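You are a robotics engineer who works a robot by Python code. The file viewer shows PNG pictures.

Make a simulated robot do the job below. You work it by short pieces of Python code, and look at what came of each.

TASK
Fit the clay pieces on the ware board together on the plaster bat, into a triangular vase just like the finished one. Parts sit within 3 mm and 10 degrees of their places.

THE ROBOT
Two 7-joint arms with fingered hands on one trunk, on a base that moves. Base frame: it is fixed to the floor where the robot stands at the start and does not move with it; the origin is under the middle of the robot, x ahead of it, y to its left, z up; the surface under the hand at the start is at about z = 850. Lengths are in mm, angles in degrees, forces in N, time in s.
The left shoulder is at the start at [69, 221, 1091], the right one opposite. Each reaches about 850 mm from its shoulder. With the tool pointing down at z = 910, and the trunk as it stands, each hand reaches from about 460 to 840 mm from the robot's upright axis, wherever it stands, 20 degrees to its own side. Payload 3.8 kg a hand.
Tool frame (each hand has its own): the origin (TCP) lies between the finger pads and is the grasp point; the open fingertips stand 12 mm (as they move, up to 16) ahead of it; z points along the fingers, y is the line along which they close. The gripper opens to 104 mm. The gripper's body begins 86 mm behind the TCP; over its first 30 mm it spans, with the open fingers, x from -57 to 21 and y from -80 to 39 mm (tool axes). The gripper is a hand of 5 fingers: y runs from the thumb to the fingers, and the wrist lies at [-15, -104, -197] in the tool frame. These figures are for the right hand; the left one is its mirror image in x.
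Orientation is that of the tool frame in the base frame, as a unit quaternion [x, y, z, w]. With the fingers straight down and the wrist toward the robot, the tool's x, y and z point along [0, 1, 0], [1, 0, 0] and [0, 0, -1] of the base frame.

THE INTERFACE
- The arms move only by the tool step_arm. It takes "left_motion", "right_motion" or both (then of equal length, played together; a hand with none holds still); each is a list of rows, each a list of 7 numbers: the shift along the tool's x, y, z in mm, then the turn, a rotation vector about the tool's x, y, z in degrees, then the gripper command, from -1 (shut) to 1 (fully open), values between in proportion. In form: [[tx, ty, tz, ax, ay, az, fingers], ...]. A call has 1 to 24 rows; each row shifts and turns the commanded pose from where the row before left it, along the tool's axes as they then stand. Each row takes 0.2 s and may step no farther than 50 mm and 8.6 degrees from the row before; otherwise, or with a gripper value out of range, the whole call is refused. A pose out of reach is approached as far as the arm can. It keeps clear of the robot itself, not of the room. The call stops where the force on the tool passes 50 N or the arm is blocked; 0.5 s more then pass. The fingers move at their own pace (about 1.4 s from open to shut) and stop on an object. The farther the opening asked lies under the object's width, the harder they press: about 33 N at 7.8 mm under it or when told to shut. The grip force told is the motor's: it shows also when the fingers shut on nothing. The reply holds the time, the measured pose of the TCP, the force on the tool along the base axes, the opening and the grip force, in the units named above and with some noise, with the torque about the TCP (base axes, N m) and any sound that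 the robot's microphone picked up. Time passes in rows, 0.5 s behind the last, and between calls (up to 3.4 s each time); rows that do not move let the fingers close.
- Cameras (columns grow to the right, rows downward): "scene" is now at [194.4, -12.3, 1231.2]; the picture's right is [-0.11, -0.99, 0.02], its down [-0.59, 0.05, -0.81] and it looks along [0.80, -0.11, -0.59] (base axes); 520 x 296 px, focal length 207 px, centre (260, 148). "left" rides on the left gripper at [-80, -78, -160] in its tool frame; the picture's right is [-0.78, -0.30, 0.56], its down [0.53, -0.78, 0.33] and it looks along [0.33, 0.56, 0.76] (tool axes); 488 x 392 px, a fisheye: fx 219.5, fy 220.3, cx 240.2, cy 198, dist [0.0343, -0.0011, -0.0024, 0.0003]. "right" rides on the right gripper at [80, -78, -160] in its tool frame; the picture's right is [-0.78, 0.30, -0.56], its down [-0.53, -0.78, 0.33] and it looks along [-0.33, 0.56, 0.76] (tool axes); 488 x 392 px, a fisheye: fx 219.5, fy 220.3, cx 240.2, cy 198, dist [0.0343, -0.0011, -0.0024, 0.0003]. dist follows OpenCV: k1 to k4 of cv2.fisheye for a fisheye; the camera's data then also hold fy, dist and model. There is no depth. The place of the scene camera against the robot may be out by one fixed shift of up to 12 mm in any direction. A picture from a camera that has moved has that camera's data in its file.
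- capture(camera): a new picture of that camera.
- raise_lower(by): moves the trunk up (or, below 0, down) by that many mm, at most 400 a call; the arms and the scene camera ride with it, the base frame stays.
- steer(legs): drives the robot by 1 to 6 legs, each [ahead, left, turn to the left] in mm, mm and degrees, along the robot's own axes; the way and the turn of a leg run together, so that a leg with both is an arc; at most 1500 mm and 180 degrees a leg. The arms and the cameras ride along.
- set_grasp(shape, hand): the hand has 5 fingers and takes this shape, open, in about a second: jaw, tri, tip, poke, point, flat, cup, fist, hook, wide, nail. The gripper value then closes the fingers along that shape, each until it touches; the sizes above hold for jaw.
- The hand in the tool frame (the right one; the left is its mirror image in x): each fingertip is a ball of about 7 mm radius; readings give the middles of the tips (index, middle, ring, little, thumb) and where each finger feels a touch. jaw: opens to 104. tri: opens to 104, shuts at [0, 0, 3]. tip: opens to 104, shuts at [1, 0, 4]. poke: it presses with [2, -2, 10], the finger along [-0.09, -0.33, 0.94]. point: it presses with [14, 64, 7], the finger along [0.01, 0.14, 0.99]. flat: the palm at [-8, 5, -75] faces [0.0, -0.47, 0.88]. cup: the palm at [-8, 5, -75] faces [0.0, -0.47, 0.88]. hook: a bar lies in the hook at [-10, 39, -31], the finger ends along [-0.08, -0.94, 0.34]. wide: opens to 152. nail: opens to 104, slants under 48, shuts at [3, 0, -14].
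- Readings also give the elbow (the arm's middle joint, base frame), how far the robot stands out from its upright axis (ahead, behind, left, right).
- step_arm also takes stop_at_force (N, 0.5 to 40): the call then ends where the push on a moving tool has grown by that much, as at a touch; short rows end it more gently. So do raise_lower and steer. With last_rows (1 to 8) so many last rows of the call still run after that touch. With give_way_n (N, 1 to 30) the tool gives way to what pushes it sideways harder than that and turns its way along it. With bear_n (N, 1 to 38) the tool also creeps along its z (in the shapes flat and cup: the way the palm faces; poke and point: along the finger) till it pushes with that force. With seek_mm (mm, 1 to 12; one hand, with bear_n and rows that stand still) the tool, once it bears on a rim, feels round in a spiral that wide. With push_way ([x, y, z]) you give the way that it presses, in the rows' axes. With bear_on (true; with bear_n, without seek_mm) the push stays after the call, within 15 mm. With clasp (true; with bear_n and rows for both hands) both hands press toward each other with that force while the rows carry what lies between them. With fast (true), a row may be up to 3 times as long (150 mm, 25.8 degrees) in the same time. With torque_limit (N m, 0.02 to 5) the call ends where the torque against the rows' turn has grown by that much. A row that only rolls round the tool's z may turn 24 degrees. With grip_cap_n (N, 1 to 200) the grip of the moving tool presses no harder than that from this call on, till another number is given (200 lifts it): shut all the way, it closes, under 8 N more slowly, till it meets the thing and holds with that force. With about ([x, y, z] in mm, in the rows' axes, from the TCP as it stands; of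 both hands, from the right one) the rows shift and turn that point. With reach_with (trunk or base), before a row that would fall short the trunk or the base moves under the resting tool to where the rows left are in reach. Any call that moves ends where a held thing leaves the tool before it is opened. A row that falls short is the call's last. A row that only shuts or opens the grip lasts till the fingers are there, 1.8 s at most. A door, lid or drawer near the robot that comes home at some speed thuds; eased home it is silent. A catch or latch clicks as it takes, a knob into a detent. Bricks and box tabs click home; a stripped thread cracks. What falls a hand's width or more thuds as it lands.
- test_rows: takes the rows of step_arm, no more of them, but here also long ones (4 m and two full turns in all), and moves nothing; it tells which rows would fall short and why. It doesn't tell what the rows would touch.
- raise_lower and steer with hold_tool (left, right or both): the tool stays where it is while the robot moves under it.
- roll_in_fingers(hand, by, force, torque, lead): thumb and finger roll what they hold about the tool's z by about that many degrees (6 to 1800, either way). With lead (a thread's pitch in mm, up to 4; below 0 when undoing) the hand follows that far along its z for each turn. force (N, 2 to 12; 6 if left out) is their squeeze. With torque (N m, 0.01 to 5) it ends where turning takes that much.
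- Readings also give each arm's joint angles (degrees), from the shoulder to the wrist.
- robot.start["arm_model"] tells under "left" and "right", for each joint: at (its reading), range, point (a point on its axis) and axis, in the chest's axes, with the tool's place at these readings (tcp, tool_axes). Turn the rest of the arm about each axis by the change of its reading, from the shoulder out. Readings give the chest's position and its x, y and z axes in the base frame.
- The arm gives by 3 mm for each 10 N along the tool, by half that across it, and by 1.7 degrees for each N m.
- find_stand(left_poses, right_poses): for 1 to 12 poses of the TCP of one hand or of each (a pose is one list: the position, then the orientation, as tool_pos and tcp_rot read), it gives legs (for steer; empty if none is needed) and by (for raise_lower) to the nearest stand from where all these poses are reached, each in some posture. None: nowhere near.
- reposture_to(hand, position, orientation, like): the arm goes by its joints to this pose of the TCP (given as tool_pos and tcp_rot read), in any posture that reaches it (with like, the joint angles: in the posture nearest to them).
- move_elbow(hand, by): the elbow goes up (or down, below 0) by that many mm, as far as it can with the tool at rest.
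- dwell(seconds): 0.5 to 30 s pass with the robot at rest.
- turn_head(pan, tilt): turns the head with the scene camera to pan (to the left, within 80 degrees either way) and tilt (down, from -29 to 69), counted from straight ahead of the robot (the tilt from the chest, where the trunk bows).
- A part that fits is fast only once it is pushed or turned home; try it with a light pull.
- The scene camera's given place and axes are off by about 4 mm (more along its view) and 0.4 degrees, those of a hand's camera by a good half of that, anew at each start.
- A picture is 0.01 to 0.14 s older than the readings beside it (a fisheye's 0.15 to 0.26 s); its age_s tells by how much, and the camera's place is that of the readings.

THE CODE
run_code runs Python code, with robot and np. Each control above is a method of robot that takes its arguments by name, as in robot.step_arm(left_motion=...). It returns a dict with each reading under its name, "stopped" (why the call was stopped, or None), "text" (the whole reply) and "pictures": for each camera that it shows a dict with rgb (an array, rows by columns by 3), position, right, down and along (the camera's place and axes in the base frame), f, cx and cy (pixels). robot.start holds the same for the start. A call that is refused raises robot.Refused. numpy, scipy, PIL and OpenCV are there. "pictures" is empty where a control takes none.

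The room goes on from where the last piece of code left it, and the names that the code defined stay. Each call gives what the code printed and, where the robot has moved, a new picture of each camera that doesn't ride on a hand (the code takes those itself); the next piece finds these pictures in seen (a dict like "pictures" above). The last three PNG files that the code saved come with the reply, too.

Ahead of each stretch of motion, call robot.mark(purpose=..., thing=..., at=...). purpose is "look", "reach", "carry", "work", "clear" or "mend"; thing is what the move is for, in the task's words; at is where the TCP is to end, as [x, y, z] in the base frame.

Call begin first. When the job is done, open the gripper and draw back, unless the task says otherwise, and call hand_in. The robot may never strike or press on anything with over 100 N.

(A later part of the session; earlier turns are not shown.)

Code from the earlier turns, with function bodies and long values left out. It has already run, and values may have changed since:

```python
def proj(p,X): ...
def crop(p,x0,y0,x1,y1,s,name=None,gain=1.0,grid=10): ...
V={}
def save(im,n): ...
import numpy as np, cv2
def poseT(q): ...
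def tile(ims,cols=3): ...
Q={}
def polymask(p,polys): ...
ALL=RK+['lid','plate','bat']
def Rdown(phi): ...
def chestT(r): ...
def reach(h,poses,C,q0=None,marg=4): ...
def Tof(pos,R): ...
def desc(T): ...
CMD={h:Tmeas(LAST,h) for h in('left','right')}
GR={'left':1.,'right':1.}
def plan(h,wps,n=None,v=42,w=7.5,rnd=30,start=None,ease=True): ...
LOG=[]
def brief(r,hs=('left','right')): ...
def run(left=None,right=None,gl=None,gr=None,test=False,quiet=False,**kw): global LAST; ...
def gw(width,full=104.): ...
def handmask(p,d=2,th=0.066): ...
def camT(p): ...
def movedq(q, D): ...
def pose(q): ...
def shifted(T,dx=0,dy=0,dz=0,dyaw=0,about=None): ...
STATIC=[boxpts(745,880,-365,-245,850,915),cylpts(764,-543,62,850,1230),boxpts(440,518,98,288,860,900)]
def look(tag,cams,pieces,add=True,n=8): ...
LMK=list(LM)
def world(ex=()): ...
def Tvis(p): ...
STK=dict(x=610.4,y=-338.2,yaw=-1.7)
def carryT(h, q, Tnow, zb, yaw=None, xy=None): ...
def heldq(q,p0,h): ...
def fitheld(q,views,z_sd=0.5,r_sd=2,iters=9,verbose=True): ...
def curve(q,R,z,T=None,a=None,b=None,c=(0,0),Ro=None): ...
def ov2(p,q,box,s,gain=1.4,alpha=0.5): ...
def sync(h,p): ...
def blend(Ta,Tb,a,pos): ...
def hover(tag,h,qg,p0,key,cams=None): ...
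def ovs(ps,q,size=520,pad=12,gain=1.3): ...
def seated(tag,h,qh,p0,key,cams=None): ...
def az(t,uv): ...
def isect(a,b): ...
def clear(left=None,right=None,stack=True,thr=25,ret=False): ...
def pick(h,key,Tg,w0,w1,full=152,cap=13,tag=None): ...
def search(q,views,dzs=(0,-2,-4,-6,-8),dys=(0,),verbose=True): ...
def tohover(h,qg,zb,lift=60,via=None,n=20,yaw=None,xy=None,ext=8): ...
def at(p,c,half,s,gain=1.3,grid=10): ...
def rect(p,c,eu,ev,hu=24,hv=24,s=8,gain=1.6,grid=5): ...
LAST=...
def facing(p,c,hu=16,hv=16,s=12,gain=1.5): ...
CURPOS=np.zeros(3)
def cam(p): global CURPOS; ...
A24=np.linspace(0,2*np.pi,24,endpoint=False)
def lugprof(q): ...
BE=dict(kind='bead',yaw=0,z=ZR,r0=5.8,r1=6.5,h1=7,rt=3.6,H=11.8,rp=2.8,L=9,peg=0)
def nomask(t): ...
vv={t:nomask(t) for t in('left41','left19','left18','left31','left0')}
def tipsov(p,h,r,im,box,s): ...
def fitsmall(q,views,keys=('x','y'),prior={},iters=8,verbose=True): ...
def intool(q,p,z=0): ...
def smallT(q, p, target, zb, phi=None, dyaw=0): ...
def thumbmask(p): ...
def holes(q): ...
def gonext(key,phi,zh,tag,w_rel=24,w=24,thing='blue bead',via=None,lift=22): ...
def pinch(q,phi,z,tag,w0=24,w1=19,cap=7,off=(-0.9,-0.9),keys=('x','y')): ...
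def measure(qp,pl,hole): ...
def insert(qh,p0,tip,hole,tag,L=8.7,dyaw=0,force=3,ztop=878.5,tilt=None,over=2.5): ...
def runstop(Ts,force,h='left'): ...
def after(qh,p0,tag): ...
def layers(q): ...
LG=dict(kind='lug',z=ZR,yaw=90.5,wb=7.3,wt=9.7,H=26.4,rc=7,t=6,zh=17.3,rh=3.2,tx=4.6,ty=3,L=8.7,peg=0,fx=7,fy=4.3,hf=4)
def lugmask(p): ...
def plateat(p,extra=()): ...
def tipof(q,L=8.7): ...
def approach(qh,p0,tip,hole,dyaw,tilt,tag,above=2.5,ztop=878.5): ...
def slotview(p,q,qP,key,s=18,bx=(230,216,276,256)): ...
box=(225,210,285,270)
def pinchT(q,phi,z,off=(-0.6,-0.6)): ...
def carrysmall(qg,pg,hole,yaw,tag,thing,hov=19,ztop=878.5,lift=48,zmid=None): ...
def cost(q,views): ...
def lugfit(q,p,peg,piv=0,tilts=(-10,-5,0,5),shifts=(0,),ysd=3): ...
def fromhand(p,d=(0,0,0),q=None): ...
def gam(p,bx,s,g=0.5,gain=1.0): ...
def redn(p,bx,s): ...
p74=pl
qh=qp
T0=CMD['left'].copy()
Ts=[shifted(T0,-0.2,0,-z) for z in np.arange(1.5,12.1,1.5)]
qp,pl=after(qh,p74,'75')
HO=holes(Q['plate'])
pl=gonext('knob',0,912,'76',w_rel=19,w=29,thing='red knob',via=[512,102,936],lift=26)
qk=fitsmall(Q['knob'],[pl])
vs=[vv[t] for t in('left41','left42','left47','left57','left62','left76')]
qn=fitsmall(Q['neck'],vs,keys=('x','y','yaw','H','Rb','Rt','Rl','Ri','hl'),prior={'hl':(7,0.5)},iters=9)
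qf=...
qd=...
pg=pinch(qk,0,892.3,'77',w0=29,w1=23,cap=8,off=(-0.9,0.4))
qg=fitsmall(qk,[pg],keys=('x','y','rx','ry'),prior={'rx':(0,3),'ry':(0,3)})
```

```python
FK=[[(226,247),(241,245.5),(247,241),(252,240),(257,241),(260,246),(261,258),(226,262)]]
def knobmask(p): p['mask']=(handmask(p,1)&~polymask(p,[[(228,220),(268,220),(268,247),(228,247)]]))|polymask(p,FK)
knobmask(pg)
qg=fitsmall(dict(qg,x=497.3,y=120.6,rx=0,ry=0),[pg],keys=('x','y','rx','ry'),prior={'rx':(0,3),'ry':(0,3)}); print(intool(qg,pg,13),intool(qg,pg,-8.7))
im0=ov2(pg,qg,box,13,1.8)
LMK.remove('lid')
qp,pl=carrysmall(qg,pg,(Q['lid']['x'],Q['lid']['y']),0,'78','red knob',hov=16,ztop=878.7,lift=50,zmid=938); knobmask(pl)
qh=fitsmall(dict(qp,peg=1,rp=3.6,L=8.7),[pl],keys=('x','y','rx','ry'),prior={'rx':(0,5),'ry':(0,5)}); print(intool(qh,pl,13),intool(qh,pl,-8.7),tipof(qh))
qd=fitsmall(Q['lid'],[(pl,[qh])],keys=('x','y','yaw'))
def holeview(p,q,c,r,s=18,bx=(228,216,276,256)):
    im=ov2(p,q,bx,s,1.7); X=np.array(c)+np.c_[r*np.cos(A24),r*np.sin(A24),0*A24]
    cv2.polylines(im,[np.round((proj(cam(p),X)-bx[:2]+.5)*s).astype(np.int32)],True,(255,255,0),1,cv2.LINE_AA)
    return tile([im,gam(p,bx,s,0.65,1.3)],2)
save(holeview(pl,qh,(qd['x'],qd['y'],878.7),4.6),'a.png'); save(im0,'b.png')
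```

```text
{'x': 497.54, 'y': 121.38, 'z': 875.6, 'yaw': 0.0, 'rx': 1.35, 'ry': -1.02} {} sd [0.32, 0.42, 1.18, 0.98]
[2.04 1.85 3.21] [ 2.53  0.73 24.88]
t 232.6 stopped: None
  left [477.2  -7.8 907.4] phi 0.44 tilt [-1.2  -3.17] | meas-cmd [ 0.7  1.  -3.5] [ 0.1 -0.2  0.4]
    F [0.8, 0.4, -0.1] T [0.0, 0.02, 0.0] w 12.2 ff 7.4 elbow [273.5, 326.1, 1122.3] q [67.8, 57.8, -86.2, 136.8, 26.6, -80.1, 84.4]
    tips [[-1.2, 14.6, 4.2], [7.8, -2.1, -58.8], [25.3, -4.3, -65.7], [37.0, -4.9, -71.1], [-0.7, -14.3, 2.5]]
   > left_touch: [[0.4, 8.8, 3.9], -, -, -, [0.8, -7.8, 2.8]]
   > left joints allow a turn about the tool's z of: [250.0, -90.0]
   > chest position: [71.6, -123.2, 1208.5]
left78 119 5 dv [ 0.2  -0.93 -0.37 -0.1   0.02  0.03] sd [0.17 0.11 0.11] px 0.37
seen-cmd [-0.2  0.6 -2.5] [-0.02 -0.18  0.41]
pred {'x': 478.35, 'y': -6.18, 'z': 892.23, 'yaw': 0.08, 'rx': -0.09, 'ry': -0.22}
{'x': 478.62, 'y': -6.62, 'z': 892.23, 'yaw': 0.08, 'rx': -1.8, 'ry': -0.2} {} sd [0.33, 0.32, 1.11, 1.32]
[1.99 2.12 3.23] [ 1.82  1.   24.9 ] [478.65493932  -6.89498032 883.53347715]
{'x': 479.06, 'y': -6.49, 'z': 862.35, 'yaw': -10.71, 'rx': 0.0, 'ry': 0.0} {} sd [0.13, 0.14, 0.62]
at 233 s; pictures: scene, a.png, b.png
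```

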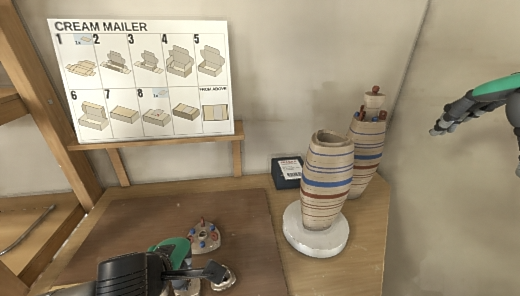

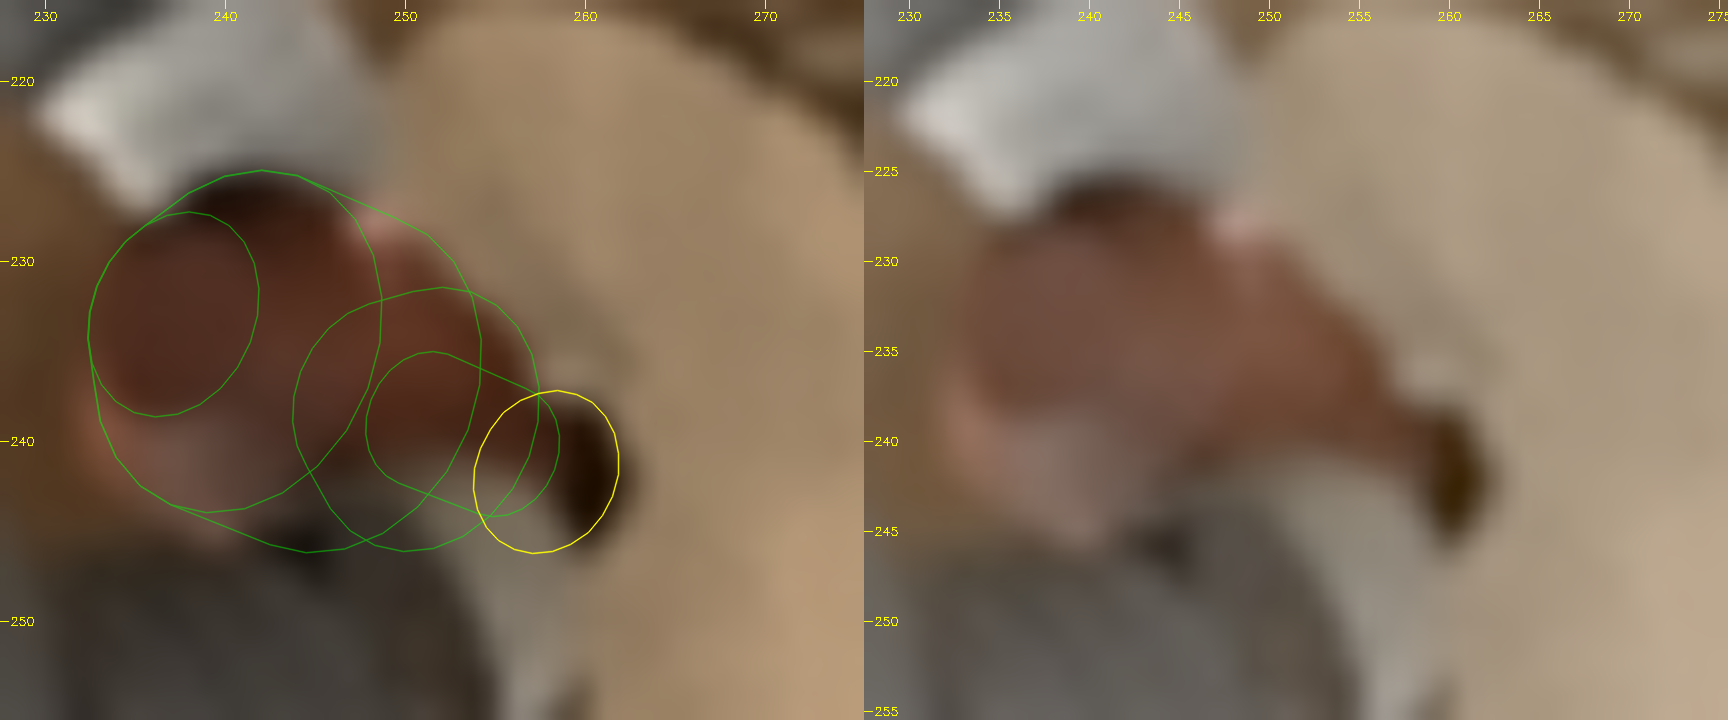

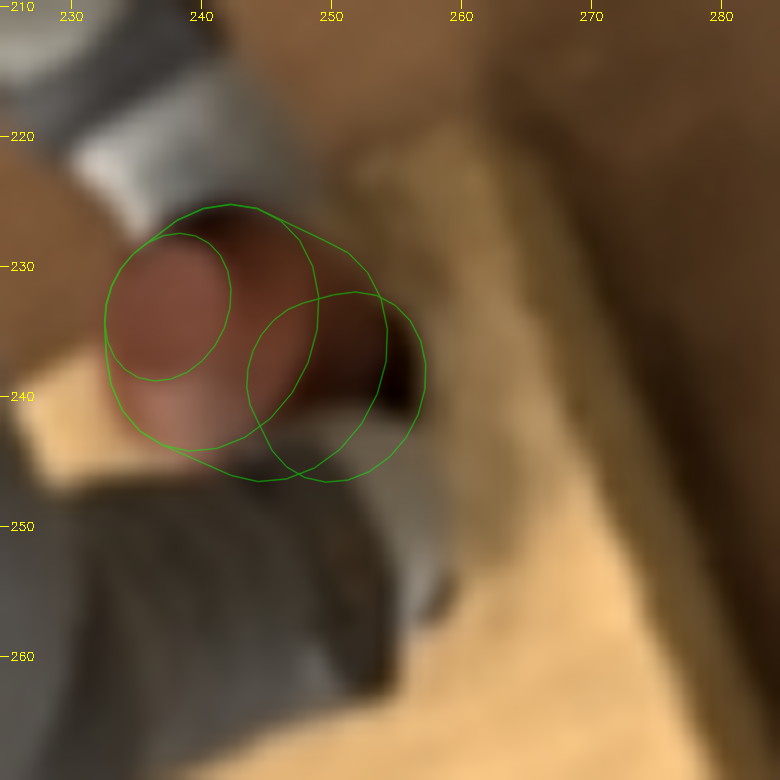

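```python
p78=pl
T0=CMD['left'].copy(); Ts=[shifted(T0,0.5,0,-z) for z in [2.5]+list(np.arange(4,18.1,1.5))]
r=runstop(Ts,4)
def after2(qh,p0,tag,qb):
    p=look(tag,('left',),world())[0]; p['mask']=handmask(p,1); sync('left',p)
    qp=movedq(qh,camT(p)@np.linalg.inv(camT(p0))); print(pose(qp))
    save(tile([ov2(p,dict(qp,peg=0),box,12,1.8),ovs([p],qb,720,10,1.5)[0]],2),'a.png'); return qp,p
qp,pl=after2(qh,p78,'79',Q['lid'])
```

```text
t 235.1 stopped: None
  left [476.3  -7.6 892.5] phi 0.28 tilt [-1.37 -3.17] | meas-cmd [-0.6  0.7  0.9] [-0.  -0.2  0.2]
    F [0.5, 0.5, 1.4] T [-0.02, -0.02, 0.01] w 12.3 ff 7.8 elbow [272.6, 326.1, 1122.6] q [67.8, 57.3, -88.8, 135.7, 24.3, -78.7, 85.8]
    tips [[-1.2, 14.6, 4.2], [7.8, -2.1, -58.8], [25.3, -4.3, -65.7], [37.0, -4.9, -71.1], [-0.7, -14.3, 2.5]]
   > left_touch: [[0.0, 9.0, 4.0], -, -, -, [1.4, -7.7, 2.9]]
   > left joints allow a turn about the tool's z of: [250.0, -90.0]
   > chest position: [70.6, -125.0, 1208.3]
down 14.9
left79 113 6 dv [-0.24 -1.31 -0.04 -0.11 -0.07 -0.02] sd [0.16 0.1  0.1 ] px 0.34
seen-cmd [-0.8 -0.4  2.8] [-0.06 -0.17  0.36]
{'x': 478.36, 'y': -7.26, 'z': 878.31, 'yaw': 0.03, 'rx': -1.84, 'ry': -0.19}
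at 235 s; pictures: scene, a.png
```

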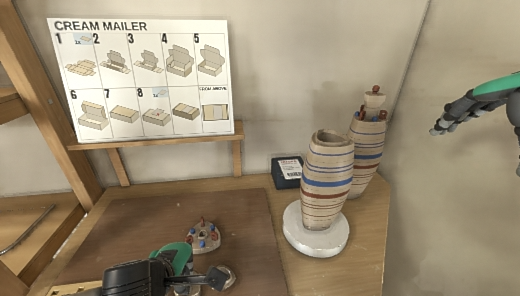

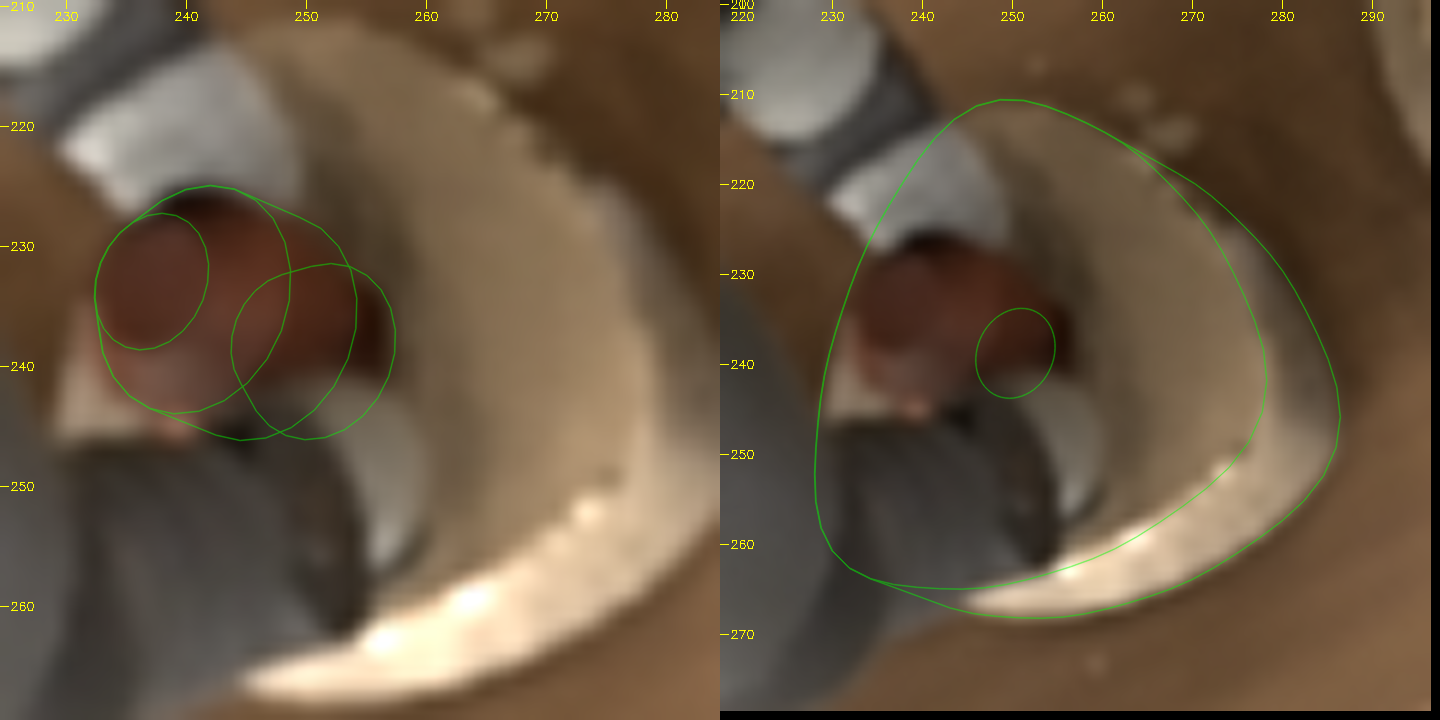

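```python
Q['knob']=dict(qp,z=878.7,peg=0,x=Q['lid']['x'],y=Q['lid']['y'],rx=0,ry=0); ALL.insert(0,'knob'); STATIC[-1][:,2]=np.where(STATIC[-1][:,2]>880,877,860)
def trigrip(q,phi,z,R=None,fx=(-9,9),rf=6.3,rt=6.8):
    # left hand; returns the piece centre in the tool frame so that a corner lies between index and middle finger
    Rr=(q['Rb']+(q['Rt']-q['Rb'])*z/q['H']) if R is None else R
    o=curve(dict(q,x=0,y=0,z=0,rx=0,ry=0),Rr,0)[:,:2]; o=np.vstack([o*(1-a)+np.roll(o,1,0)*a for a in np.linspace(0,1,6)[:-1]])@Rdown(phi)[:2,:2]
    def con(x,r,s):
        d=o[np.abs(o[:,0]-x)<r]; v=s*d[:,1]+np.sqrt(r*r-(d[:,0]-x)**2); j=v.argmax(); return s*v[j],np.degrees(np.arcsin((x-d[j,0])/r))
    xs=np.arange(-15,15,.25); x0=xs[np.argmin([abs(con(x+fx[0],rf,1)[0]-con(x+fx[1],rf,1)[0]) for x in xs])]
    f=[con(x0+a,rf,1) for a in fx]; t=con(x0,rt,-1)
    return dict(ox=-x0,oy=round(-(f[0][0]+t[0])/2,1),span=round(f[0][0]-t[0],1),fy=round(f[0][0],1),ty=round(t[0],1),ang=np.round([f[0][1],f[1][1],t[1]]))
for d in(0,-8,-12): print(d,trigrip(Q['plate'],Q['plate']['yaw']+d,9))
for t,c,r_ in LOG:
    if r_['left_fingertips'][3][2]<-40 and r_['left_fingertips'][1][2]>-10: print(t,r_['left_gripper_width'],r_['left_fingertips'])
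    if r_['right_fingertips'][3][2]<-40 and r_['right_fingertips'][1][2]>-10 and t<40: print('R',t,r_['right_gripper_width'],r_['right_fingertips'],r_.get('right_touch'))
C=chestT(LAST); q0=np.array([109.4,-17.3,-85,50,69.8,-78.5,54.3])
for z in(1162,1190,1215,1245,1262):
    qj,e,pt=reach('left',[(612,-341,z,ph) for ph in(-60,-40,-25,-12,0)],C,q0,marg=1); print(z,e.round(1),qj[3].round())
```

```text
0 {'ox': np.float64(-0.0), 'oy': np.float64(-3.6), 'span': np.float64(101.7), 'fy': np.float64(54.5), 'ty': np.float64(-47.3), 'ang': array([-27.,  27.,  -0.])}
-8 {'ox': np.float64(-4.25), 'oy': np.float64(-3.2), 'span': np.float64(102.0), 'fy': np.float64(54.2), 'ty': np.float64(-47.8), 'ang': array([-13.,  21.,  -3.])}
-12 {'ox': np.float64(-6.25), 'oy': np.float64(-2.8), 'span': np.float64(102.1), 'fy': np.float64(53.8), 'ty': np.float64(-48.3), 'ang': array([-26.,  18.,   1.])}
R 7.2 95.1 [[8.6, 51.3, 5.6], [-9.4, 54.7, 3.1], [-24.6, -7.7, -55.1], [-37.0, -7.4, -62.1], [0.1, -56.4, 2.7]] None
R 10.2 73.0 [[8.6, 40.2, 3.6], [-9.3, 38.5, 3.7], [-24.7, -7.1, -62.1], [-36.2, -6.4, -67.1], [-0.6, -45.6, 3.1]] [[7.2, 36.0, -1.1], [-6.3, 35.7, 1.7], None, None, [0.3, -42.9, -4.2]]
R 12.9 71.1 [[8.6, 40.2, 3.6], [-9.3, 38.5, 3.7], [-25.0, -3.8, -65.9], [-36.6, -5.4, -69.7], [-0.6, -45.6, 3.1]] [[7.4, 36.0, -1.0], [-6.5, 34.6, 1.4], None, None, [-0.3, -42.3, -5.1]]
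R 15.2 71.7 [[8.6, 40.2, 3.6], [-9.3, 38.5, 3.7], [-25.0, -3.8, -65.9], [-36.6, -5.4, -69.7], [-0.6, -45.6, 3.1]] [[7.7, 35.9, -0.9], [-8.2, 34.8, 2.4], None, None, [0.4, -41.4, -4.9]]
R 16.4 71.8 [[8.6, 40.2, 3.6], [-9.3, 38.5, 3.7], [-25.0, -3.8, -65.9], [-36.6, -5.4, -69.7], [-0.6, -45.6, 3.1]] [[7.4, 36.3, -0.6], [-9.1, 36.2, 6.4], None, None, [-0.4, -40.5, -7.4]]
R 20.1 99.6 [[8.6, 56.6, 2.3], [-9.2, 57.3, 4.6], [-24.8, -7.0, -55.7], [-37.1, -8.0, -61.6], [0.5, -58.1, 2.8]] None
1162 [0.  0.  0.  0.  0.6] [112. -17. -83.  49.  71. -81.  56.]
1190 [0.  0.  0.  0.  4.4] [114. -19. -81.  44.  72. -82.  53.]
1215 [0.  0.  0.  0.  8.4] [117. -21. -80.  39.  73. -83.  49.]
1245 [ 0.3  0.   0.   4.3 13.9] [125. -22. -90.  35.  89. -80.  47.]
1262 [ 4.4  0.   1.3  8.  18.2] [127. -22. -90.  34.  90. -80.  46.]
at 235 s; pictures: none, as the robot has not moved
```

```python
def triT(q,phi,z,g): return Tof(np.array([q['x'],q['y'],z])-Rdown(phi)@np.array([g['ox'],g['oy'],0]),Rdown(phi))
phi=Q['plate']['yaw']-11; gP=trigrip(Q['plate'],phi,9); print(gP)
Tg=triT(Q['plate'],phi,876,gP); Th=shifted(Tg,0,0,60)
robot.mark(purpose='reach',thing='shoulder plate',at=[float(v) for v in Tg[:3,3]])
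T0=CMD['left'].copy()
Ts=[T0]+plan('left',[shifted(T0,0,0,30),blend(T0,Th,0.4,[515,-12,940]),Th],rnd=14)+[Th]
g=[gw(29)]*4+[gw(w) for w in np.linspace(45,104,len(Ts)-4)]
r=run(left=Ts,gl=g)
r=robot.set_grasp(shape='tri',hand='left'); LAST=r; GR['left']=1.0; brief(r,('left',))
pl=look('80',('left',),world())[0]; pl['mask']=handmask(pl,1); sync('left',pl)
qP,ho=plateat(pl)
ims=[ovs([pl],qP,800,22,1.5)[0],crop(pl,150,130,400,392,3,gain=1.5,grid=20)]
save(tile(ims,2),'a.png')
```

```text
{'ox': np.float64(-5.75), 'oy': np.float64(-2.9), 'span': np.float64(102.2), 'fy': np.float64(54.0), 'ty': np.float64(-48.2), 'ang': array([-22.,  21.,  -2.])}
t 242.5 stopped: None
  left [603.1 -17.2 934.2] phi -5.43 tilt [-0.08  0.08] | meas-cmd [-1.5 -0.2 -1.8] [-0.1  0.1  0.4]
    F [-0.3, -0.3, -0.5] T [-0.01, -0.03, 0.0] w 96.4 ff 0.1 elbow [322.4, 284.1, 1136.6] q [76.1, 46.0, -81.1, 109.4, 44.2, -70.8, 62.7]
    tips [[0.2, 57.3, 3.1], [9.6, -3.6, -46.4], [24.8, -6.9, -55.3], [36.6, -8.9, -62.1], [-0.3, -59.4, 1.8]]
   > left joints allow a turn about the tool's z of: [200.0, -130.0]
   > chest position: [71.3, -124.5, 1210.5]
t 243.5 stopped: None
  left [603.1 -17.2 934.2] phi -5.43 tilt [-0.08  0.08] | meas-cmd [-1.5 -0.2 -1.8] [-0.1  0.1  0.4]
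    F [0.1, 0.6, 0.9] T [-0.05, -0.01, 0.02] w 95.3 ff 0.1 elbow [322.4, 284.1, 1136.6] q [76.1, 46.0, -81.1, 109.4, 44.2, -70.7, 62.7]
    tips [[-9.2, 58.5, 3.2], [9.1, 51.9, 5.4], [24.8, -6.9, -55.3], [36.6, -8.9, -62.1], [-0.3, -59.4, 1.8]]
   > chest position: [71.3, -124.5, 1210.5]
left80 150 5 dv [-0.01  0.67 -1.29 -0.09  0.07  0.04] sd [0.13 0.1  0.06] px 0.44
seen-cmd [-1.2  0.3 -1.4] [-0.11  0.18  0.46]
{'x': 601.31, 'y': -22.58, 'z': 862.21, 'yaw': 4.71, 'rx': 0.0, 'ry': 0.0} {} sd [0.11, 0.14, 0.46]
at 245 s; pictures: scene, a.png
```

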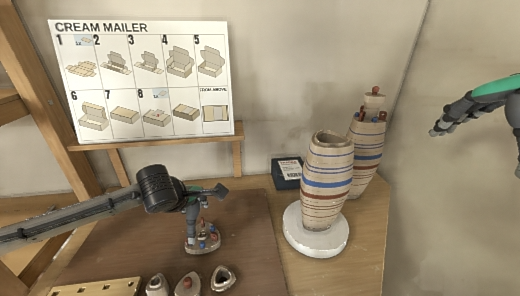

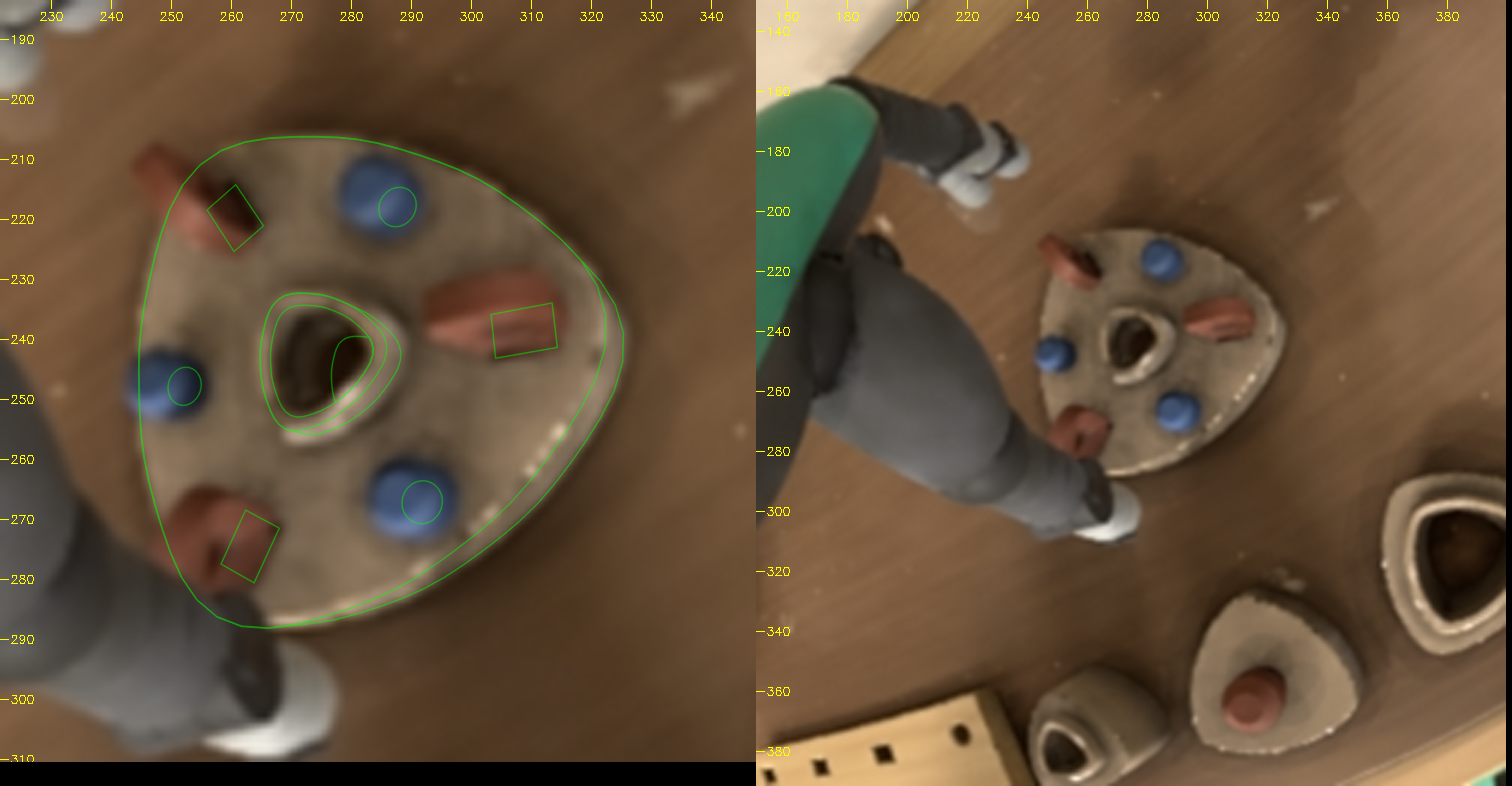

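```python
Q['plate'].update(x=601.25,y=-22.5,yaw=5.0)
Tg=triT(Q['plate'],phi,876,gP)
r=run(left=plan('left',[shifted(Tg,0,0,11)],n=5))
pl=look('81',('left',),world())[0]; pl['mask']=handmask(pl,1); sync('left',pl)
qP,ho=plateat(pl); print(intool(qP,pl,9))
save(ovs([pl],qP,900,32,1.6)[0],'a.png')
```

```text
t 248.1 stopped: None
  left [606.9 -18.1 885.6] phi -5.43 tilt [-0.15  0.17] | meas-cmd [ 2.2 -1.  -1.4] [-0.2  0.2  0.4]
    F [-0.2, 0.3, 0.5] T [0.02, -0.01, 0.02] w 97.4 ff 0.1 elbow [321.2, 279.0, 1124.9] q [72.7, 44.6, -84.5, 106.0, 39.3, -65.8, 64.8]
    tips [[-9.2, 58.5, 3.2], [8.4, 59.3, 3.6], [24.8, -6.9, -55.3], [36.6, -8.9, -62.1], [-0.3, -59.4, 1.8]]
   > left joints allow a turn about the tool's z of: [170.0, -140.0]
   > chest position: [71.4, -124.6, 1210.3]
left81 136 4 dv [ 0.57  0.53  0.27 -0.04  0.07  0.03] sd [0.12 0.1  0.07] px 0.44
seen-cmd [ 1.1 -0.6  0.2] [-0.12  0.14  0.48]
{'x': 601.72, 'y': -21.47, 'z': 862.21, 'yaw': 6.88, 'rx': 0.0, 'ry': 0.0} {} sd [0.1, 0.13, 0.53]
[-4.15 -3.72 16.02]
at 249 s; pictures: scene, a.png
```

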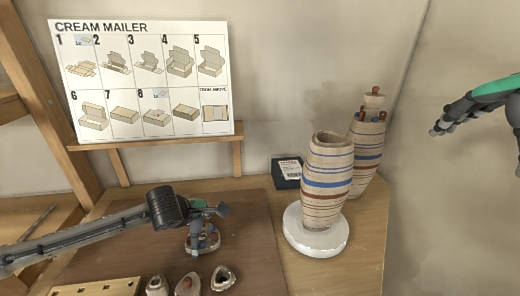

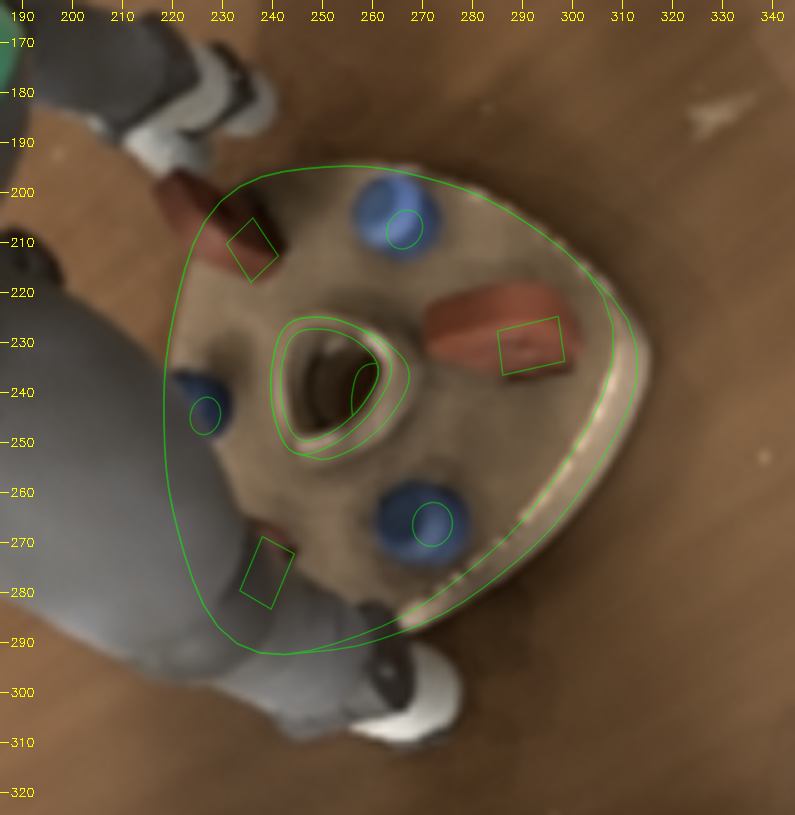

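```python
if '_layers3' not in globals(): _layers3=layers
def parts(q):
    T=poseT(q); out=[]
    for i in range(3):
        a=np.radians(120*i); out.append(movedq(dict(LG,x=q['rl']*np.cos(a),y=q['rl']*np.sin(a),z=q['H'],yaw=120*i,rx=0,ry=0,peg=0),T))
        a+=np.pi/3; out.append(movedq(dict(BE,x=q['rb']*np.cos(a),y=q['rb']*np.sin(a),z=q['H'],yaw=0,rx=0,ry=0,peg=0),T))
    return out
def layers(q):
    if q['kind']=='plate2':
        Ls=_layers3(dict(q,kind='plate'))[:6]; ps=parts(q); ps.sort(key=lambda s:-np.hypot(s['x']-CURPOS[0],s['y']-CURPOS[1]))
        for s in ps:
            l=_layers3(s); Ls+=[(l[0][0],1)] if s['kind']=='bead' else [(l[1][0],1)]
        return Ls
    if q['kind']=='lid2':
        l=_layers3(movedq(dict(Q['knob'],x=0,y=0,z=q['H'],yaw=0,rx=0,ry=0,peg=0),poseT(q)))
        return _layers3(dict(q,kind='lid'))[:2]+l[:2]
    return _layers3(q)
for k in('b0','b1','b2','l0','l1','l2','knob'): ALL.remove(k)
Q['plate']['kind']='plate2'; Q['lid']['kind']='lid2'
q81=fitsmall(Q['plate'],[pl],keys=('x','y','yaw'))
Ts=plan('left',[Tg],n=3)+[Tg]*4
r=run(left=Ts,gl=[1,1,gw(98),-1,-1,-1,-1],grip_cap_n=16)
pg=look('82',('left',),world())[0]; pg['mask']=handmask(pg,1); sync('left',pg)
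qg=fitsmall(Q['plate'],[pg],keys=('x','y','yaw')); print(intool(qg,pg,9))
save(ovs([pg],qg,900,32,1.6)[0],'a.png')
```

```text
{'x': 602.31, 'y': -22.6, 'z': 862.21, 'yaw': 4.84, 'rx': 0.0, 'ry': 0.0} {} sd [0.13, 0.13, 0.33]
t 253.8 stopped: None
  left [604.4 -18.1 875.2] phi -5.43 tilt [-0.08  0.08] | meas-cmd [-0.3 -1.  -0.8] [-0.1  0.1  0.4]
    F [0.1, 0.6, 0.2] T [0.01, -0.04, -0.01] w 85.1 ff 16.2 elbow [325.2, 282.5, 1120.3] q [71.6, 44.4, -84.9, 105.5, 37.9, -65.0, 65.4]
    tips [[-9.1, 49.4, 3.2], [9.4, 50.4, 4.1], [24.7, -6.7, -61.9], [36.2, -7.0, -67.6], [-0.2, -48.3, 2.6]]
   > left_touch: [[-8.3, 45.3, 3.8], [6.6, 46.2, 4.8], -, -, [0.4, -44.0, 0.0]]
   > left joints allow a turn about the tool's z of: [160.0, -140.0]
   > chest position: [71.4, -124.5, 1210.3]
left82 128 0 dv [-0.32  0.61 -0.58 -0.05 -0.04  0.09] sd [0.12 0.09 0.07] px 0.53
seen-cmd [-0.2 -0.4  0.4] [-0.09  0.17  0.49]
{'x': 601.82, 'y': -22.78, 'z': 862.21, 'yaw': 4.18, 'rx': 0.0, 'ry': 0.0} {} sd [0.15, 0.13, 0.3]
[-5.57 -2.18  5.24]
at 254 s; pictures: scene, a.png
```

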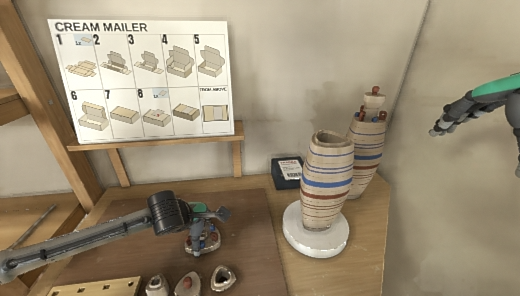

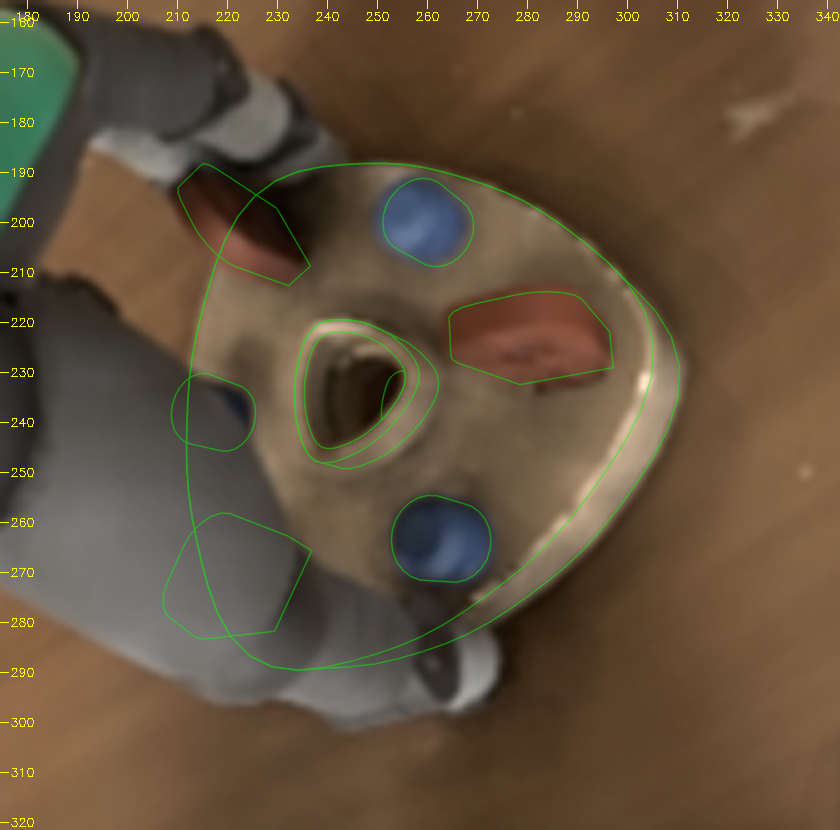

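```python
STK.update(x=612.1,y=-338.3,yaw=-0.2); ZS=1147.6
T0=CMD['left'].copy(); Th=carryT('left',qg,T0,ZS+24)
robot.mark(purpose='carry',thing='shoulder plate with lugs and beads',at=[float(v) for v in shifted(Th,0,0,-24)[:3,3]])
r=run(left=plan('left',[shifted(T0,0,0,24)],n=4))
p=look('83',('left',),world(['plate'])+[heldq(qg,pg,'left')],add=False)[0]; p['mask']=handmask(p,1)
qp=movedq(qg,camT(p)@np.linalg.inv(camT(pg))); print('pred',pose(qp))
q83=fitheld(qp,[p],1,3,iters=6); p83=p
save(tile([ov2(p,qp,(190,170,330,310),6,1.6),ov2(pg,qg,(190,170,330,310),6,1.6)],2),'a.png')
```

```text
t 255.0 stopped: None
  left [606.1 -15.5 899.7] phi -5.43 tilt [-0.08  0.08] | meas-cmd [ 1.5  1.8 -0.6] [-0.1  0.1  0.4]
    F [0.3, -0.1, -2.0] T [-0.03, -0.04, -0.03] w 85.1 ff 16.5 elbow [324.6, 283.3, 1129.1] q [73.4, 45.2, -83.2, 107.1, 40.6, -67.3, 63.9]
    tips [[-9.1, 49.4, 3.2], [9.4, 50.4, 4.1], [24.9, -5.5, -64.8], [37.1, -4.7, -71.6], [-0.2, -48.3, 2.6]]
   > left_touch: [[-7.0, 44.5, 4.4], [6.4, 45.6, 4.4], -, -, [0.1, -44.7, -0.5]]
   > left joints allow a turn about the tool's z of: [190.0, -130.0]
   > chest position: [71.5, -124.5, 1210.3]
left83 130 1 dv [-1.19  0.03  0.57 -0.11 -0.05 -0.01] sd [0.14 0.1  0.06] px 0.42
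pred {'x': 602.64, 'y': -21.21, 'z': 885.54, 'yaw': 4.19, 'rx': -0.02, 'ry': -0.04}
['left83'] {'x': 601.83, 'y': -22.9, 'z': 886.41, 'yaw': 3.66, 'rx': -3.37, 'ry': 1.53} sd [0.38, 0.34, 0.33, 0.55, 0.67, 0.58]
at 255 s; pictures: scene, a.png
```

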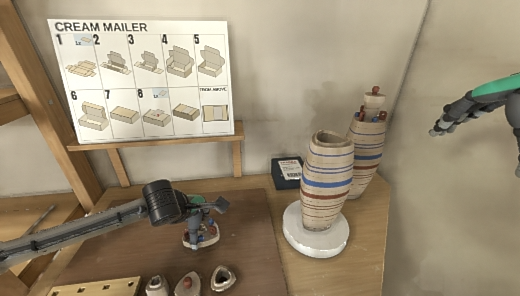

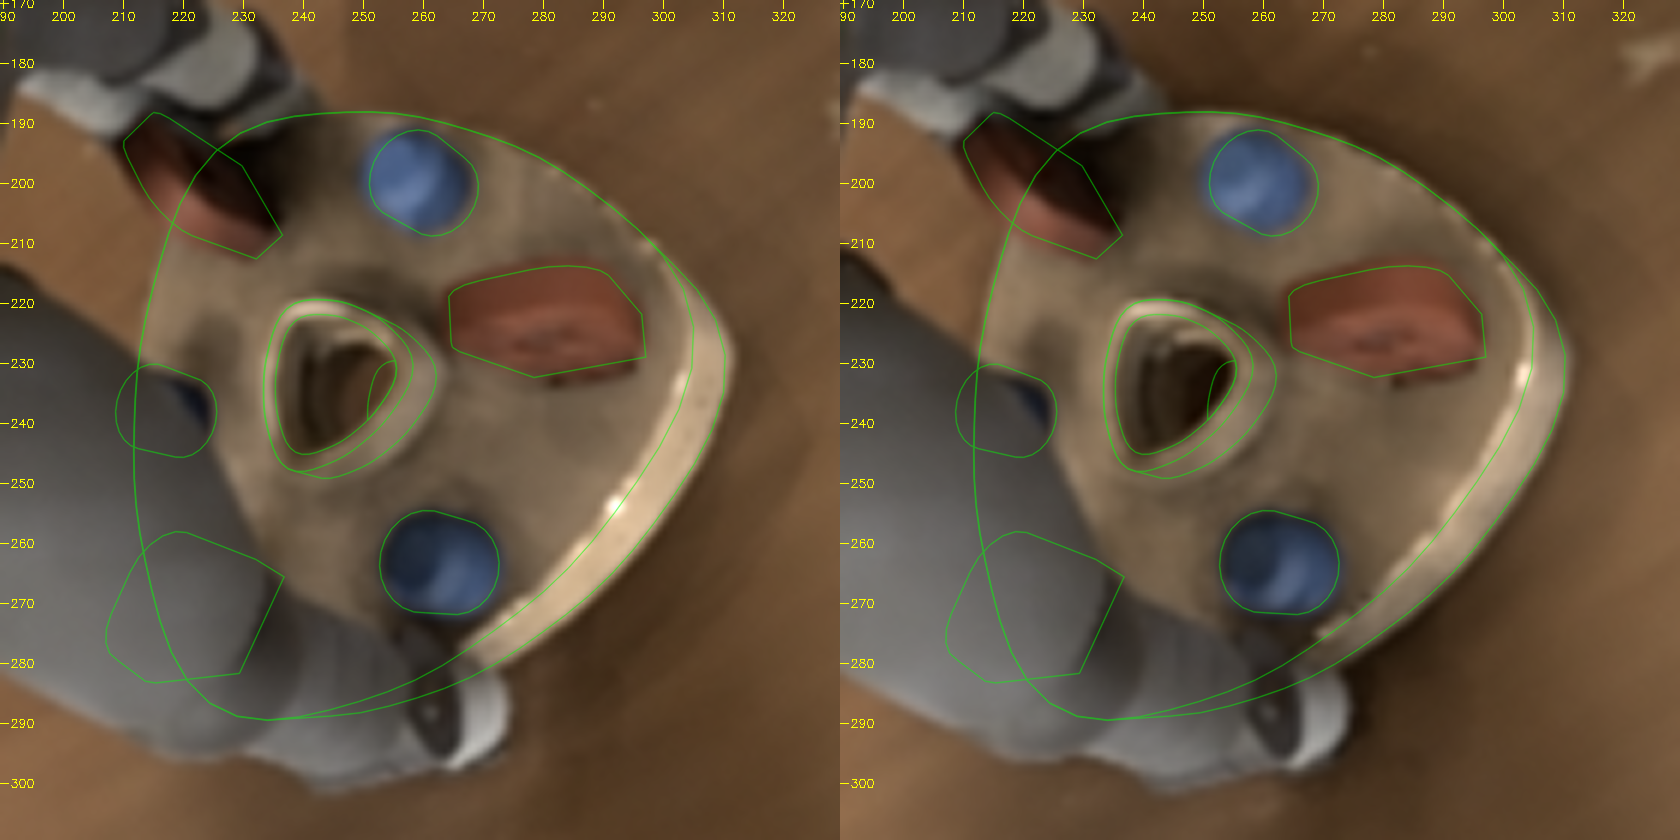

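```python
z0=LAST['left_tool_pos']; r=robot.raise_lower(by=90,hold_tool='right'); LAST=r; print(r['text'][:1500])
CMD['left'][2,3]+=90
brief(r)
p=look('84',('left',),world(['plate'])+[heldq(qg,pg,'left')],add=False)[0]; sync('left',p); p84=p
q84=movedq(qg,camT(p)@np.linalg.inv(camT(pg))); print(pose(q84))
Tv=Tvis(p); Tv[:3,:3]=CMD['left'][:3,:3]
Th=carryT('left',dict(q84,rx=0,ry=0),Tv,ZS+24); T0=CMD['left'].copy()
Ts=plan('left',[blend(T0,Th,0.75,[610,-205,Th[2,3]+8]),shifted(Th,0,0,4),Th],rnd=25,n=16)+[Th]*2
r=run(left=Ts,test=True); clear(left=Ts,thr=45); print(desc(Th))
save(ov2(p,q84,(190,170,330,310),6,1.6),'a.png')
```

```text
clock: 257.0
left_tool_pos: [606.2, -16.0, 988.1]
left_tcp_rot: [0.74, 0.673, -0.002, 0.0]
left_force: [-0.1, -0.5, -1.5]
left_ft_torque: [0.0, 0.01, -0.05]
left_gripper_width: 84.7
left_finger_force: 16.6
left_shape: tri
left_fingertips: [[-9.7, 49.3, 4.1], [9.5, 49.1, 4.4], [25.1, -3.7, -65.6], [37.1, -4.7, -71.6], [-0.2, -48.3, 2.6]]
left_touch: [[-8.0, 45.2, 3.4], [6.0, 45.5, 3.5], -, -, [-0.4, -43.6, 0.0]]
left_joint angles: [46.3, 35.8, -54.1, 102.5, 30.1, -75.9, 46.9]
left_elbow: [282.8, 246.3, 1135.3]
right_tool_pos: [457.7, -495.7, 1197.0]
right_tcp_rot: [0.708, 0.706, -0.002, -0.002]
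right_force: [0.4, -0.7, -0.6]
right_ft_torque: [0.02, 0.0, 0.03]
right_gripper_width: 114.7
right_finger_force: 0.0
right_shape: wide
right_fingertips: [[6.7, 64.1, 0.1], [-10.5, 66.2, 0.4], [-28.1, 66.6, -3.2], [-42.8, 64.5, -24.3], [-0.1, -66.6, -1.6]]
right_joint angles: [72.6, 103.9, -55.1, 128.9, -93.4, 67.6, -150.4]
right_elbow: [51.3, -632.8, 1328.9]
trunk travel left (down, up): [-371.0, 86.0]
robot x, y, heading: [75.2, -125.9, 0.1]
stands out: [604.0, 385.0, 450.0, 580.0]
chest position: [53.8, -124.4, 1300.1]
chest axes: [[0.9998, -0.0002, -0.0212], [0.0002, 1.0, 0.0001], [0.0212, -0.0001, 0.9998]]
head pan, tilt: [-6.7, 24.4]
t 257.0 stopped: None
  left [606.2 -16.  988.1] phi -5.43 tilt [-0.15  0.17] | meas-cmd [ 1.6  1.3 -2.2] [-0.2  0.2  0.4]
    F [-0.1, -0.5, -1.5] T [0.0, 0.01, -0.05] w 84.7 ff 16.6 elbow [282.8, 246.3, 1135.3] q [46.3, 35.8, -54.1, 102.5, 30.1, -75.9, 46.9]
    tips [[-9.7, 49.3, 4.1], [9.5, 49.1, 4.4], [25.1, -3.7, -65.6], [37.1, -4.7, -71.6], [-0.2, -48.3, 2.6]]
  right [ 457.7 -495.7 1197. ] phi -0.16 tilt [0.   0.32] | meas-cmd [ 2.7  1.3 -3. ] [ 0.   0.3 -0.2]
    F [0.4, -0.7, -0.6] T [0.02, 0.0, 0.03] w 114.7 ff 0.0 elbow [51.3, -632.8, 1328.9] q [72.6, 103.9, -55.1, 128.9, -93.4, 67.6, -150.4]
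    tips [[6.7, 64.1, 0.1], [-10.5, 66.2, 0.4], [-28.1, 66.6, -3.2], [-42.8, 64.5, -24.3], [-0.1, -66.6, -1.6]]
   > left_touch: [[-8.0, 45.2, 3.4], [6.0, 45.5, 3.5], -, -, [-0.4, -43.6, 0.0]]
   > chest position: [53.8, -124.4, 1300.1]
left84 174 1 dv [-0.81 -0.72  0.9  -0.14 -0.08 -0.09] sd [0.14 0.12 0.07] px 0.34
seen-cmd [ 0.7  1.  -1.5] [-0.14  0.23  0.49]
{'x': 602.55, 'y': -21.65, 'z': 974.55, 'yaw': 4.18, 'rx': -0.04, 'ry': 0.06}
18 rows: every row is in reach
left fingertips at the last pose, as now bent (base frame): [[663.0, -350.0, 1182.0], [667.0, -332.0, 1182.0], [617.0, -307.0, 1252.0], [618.0, -295.0, 1257.0], [568.0, -324.0, 1183.0]]
{'left-stack': (23.3, 15, 'tip'), 'arms': (70.6, 17, 'camera/knuckle')}
[ 615.21 -333.16 1185.82] phi -10.18 tilt [0. 0.]
at 257 s; pictures: scene, a.png
```

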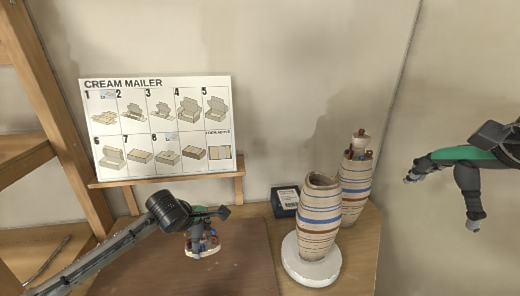

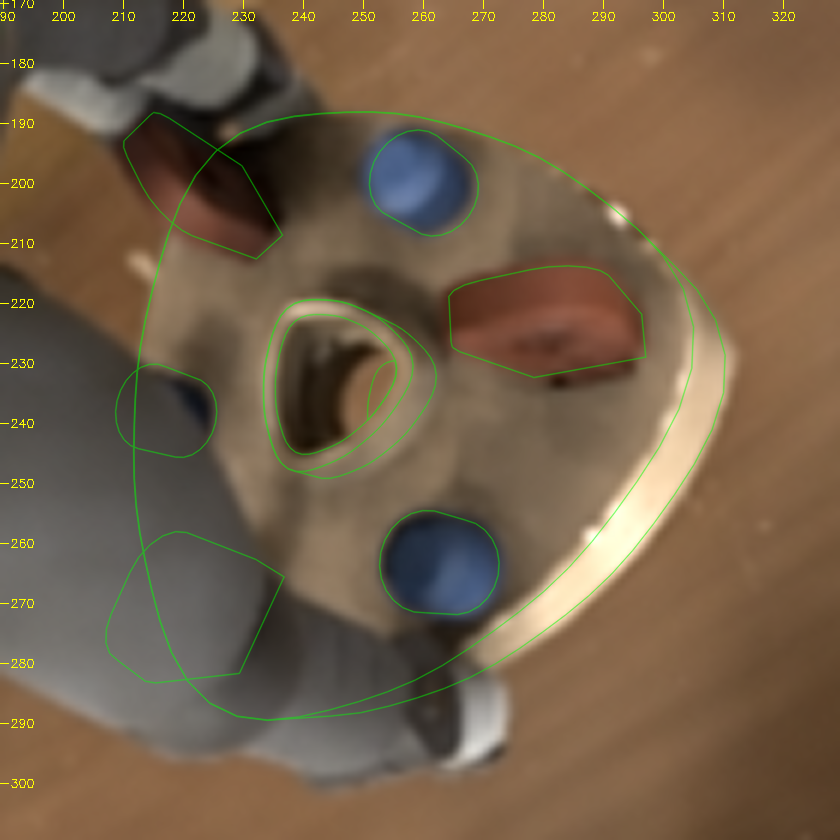

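```python
r=run(left=Ts)
qp,ps=hover('85','left',q84,p84,'plate'); p85=V['left85']
qh=fitheld(qp,ps,0.7,0.7,iters=6)
q7=fitsmall(Q['r7'],[(p,[qh]) for p in ps],keys=('x','y','yaw'))
save(tile(ovs(ps,qh,780,25),2),'a.png')
```

```text
t 261.5 stopped: None
  left [ 615.3 -332.2 1188.7] phi -9.98 tilt [-0.25 -0.06] | meas-cmd [0.1 1.  2.9] [-0.2 -0.1  0.2]
    F [0.2, 0.3, -1.3] T [0.02, -0.06, 0.0] w 86.3 ff 16.3 elbow [365.6, -12.6, 1317.9] q [93.1, -16.1, -75.3, 52.0, 51.8, -81.4, 56.6]
    tips [[-8.3, 48.8, 3.8], [9.5, 49.1, 4.4], [25.1, -3.7, -65.6], [37.1, -4.7, -71.6], [-1.3, -48.9, 2.6]]
   > left_touch: [[-8.0, 44.8, 2.9], [7.6, 45.1, 4.5], -, -, [-0.1, -44.5, -0.5]]
   > left joints allow a turn about the tool's z of: [70.0, -10.0]
   > chest position: [53.3, -124.8, 1302.4]
left85 139 1 dv [-0.38 -0.61  1.5  -0.   -0.08 -0.  ] sd [0.33 0.39 0.24] px 0.25
right85 153 0 dv [ 0.32  0.68 -0.35  0.1  -0.06  0.06] sd [0.35 0.39 0.25] px 0.18
scene85 no landmarks
pred {'x': 612.03, 'y': -337.29, 'z': 1172.91, 'yaw': -0.43, 'rx': -0.17, 'ry': -0.35}
seen-cmd [-0.1  1.   1.3] [-0.25 -0.17  0.26]
['left85', 'right85', 'scene85'] {'x': 611.17, 'y': -337.77, 'z': 1173.97, 'yaw': 0.62, 'rx': 0.68, 'ry': 0.19} sd [0.17, 0.11, 0.23, 0.15, 0.21, 0.16]
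{'x': 612.22, 'y': -338.43, 'z': 1112.06, 'yaw': 1.24, 'rx': 0.0, 'ry': 0.0} {} sd [0.04, 0.08, 0.19]
at 262 s; pictures: scene, a.png
```

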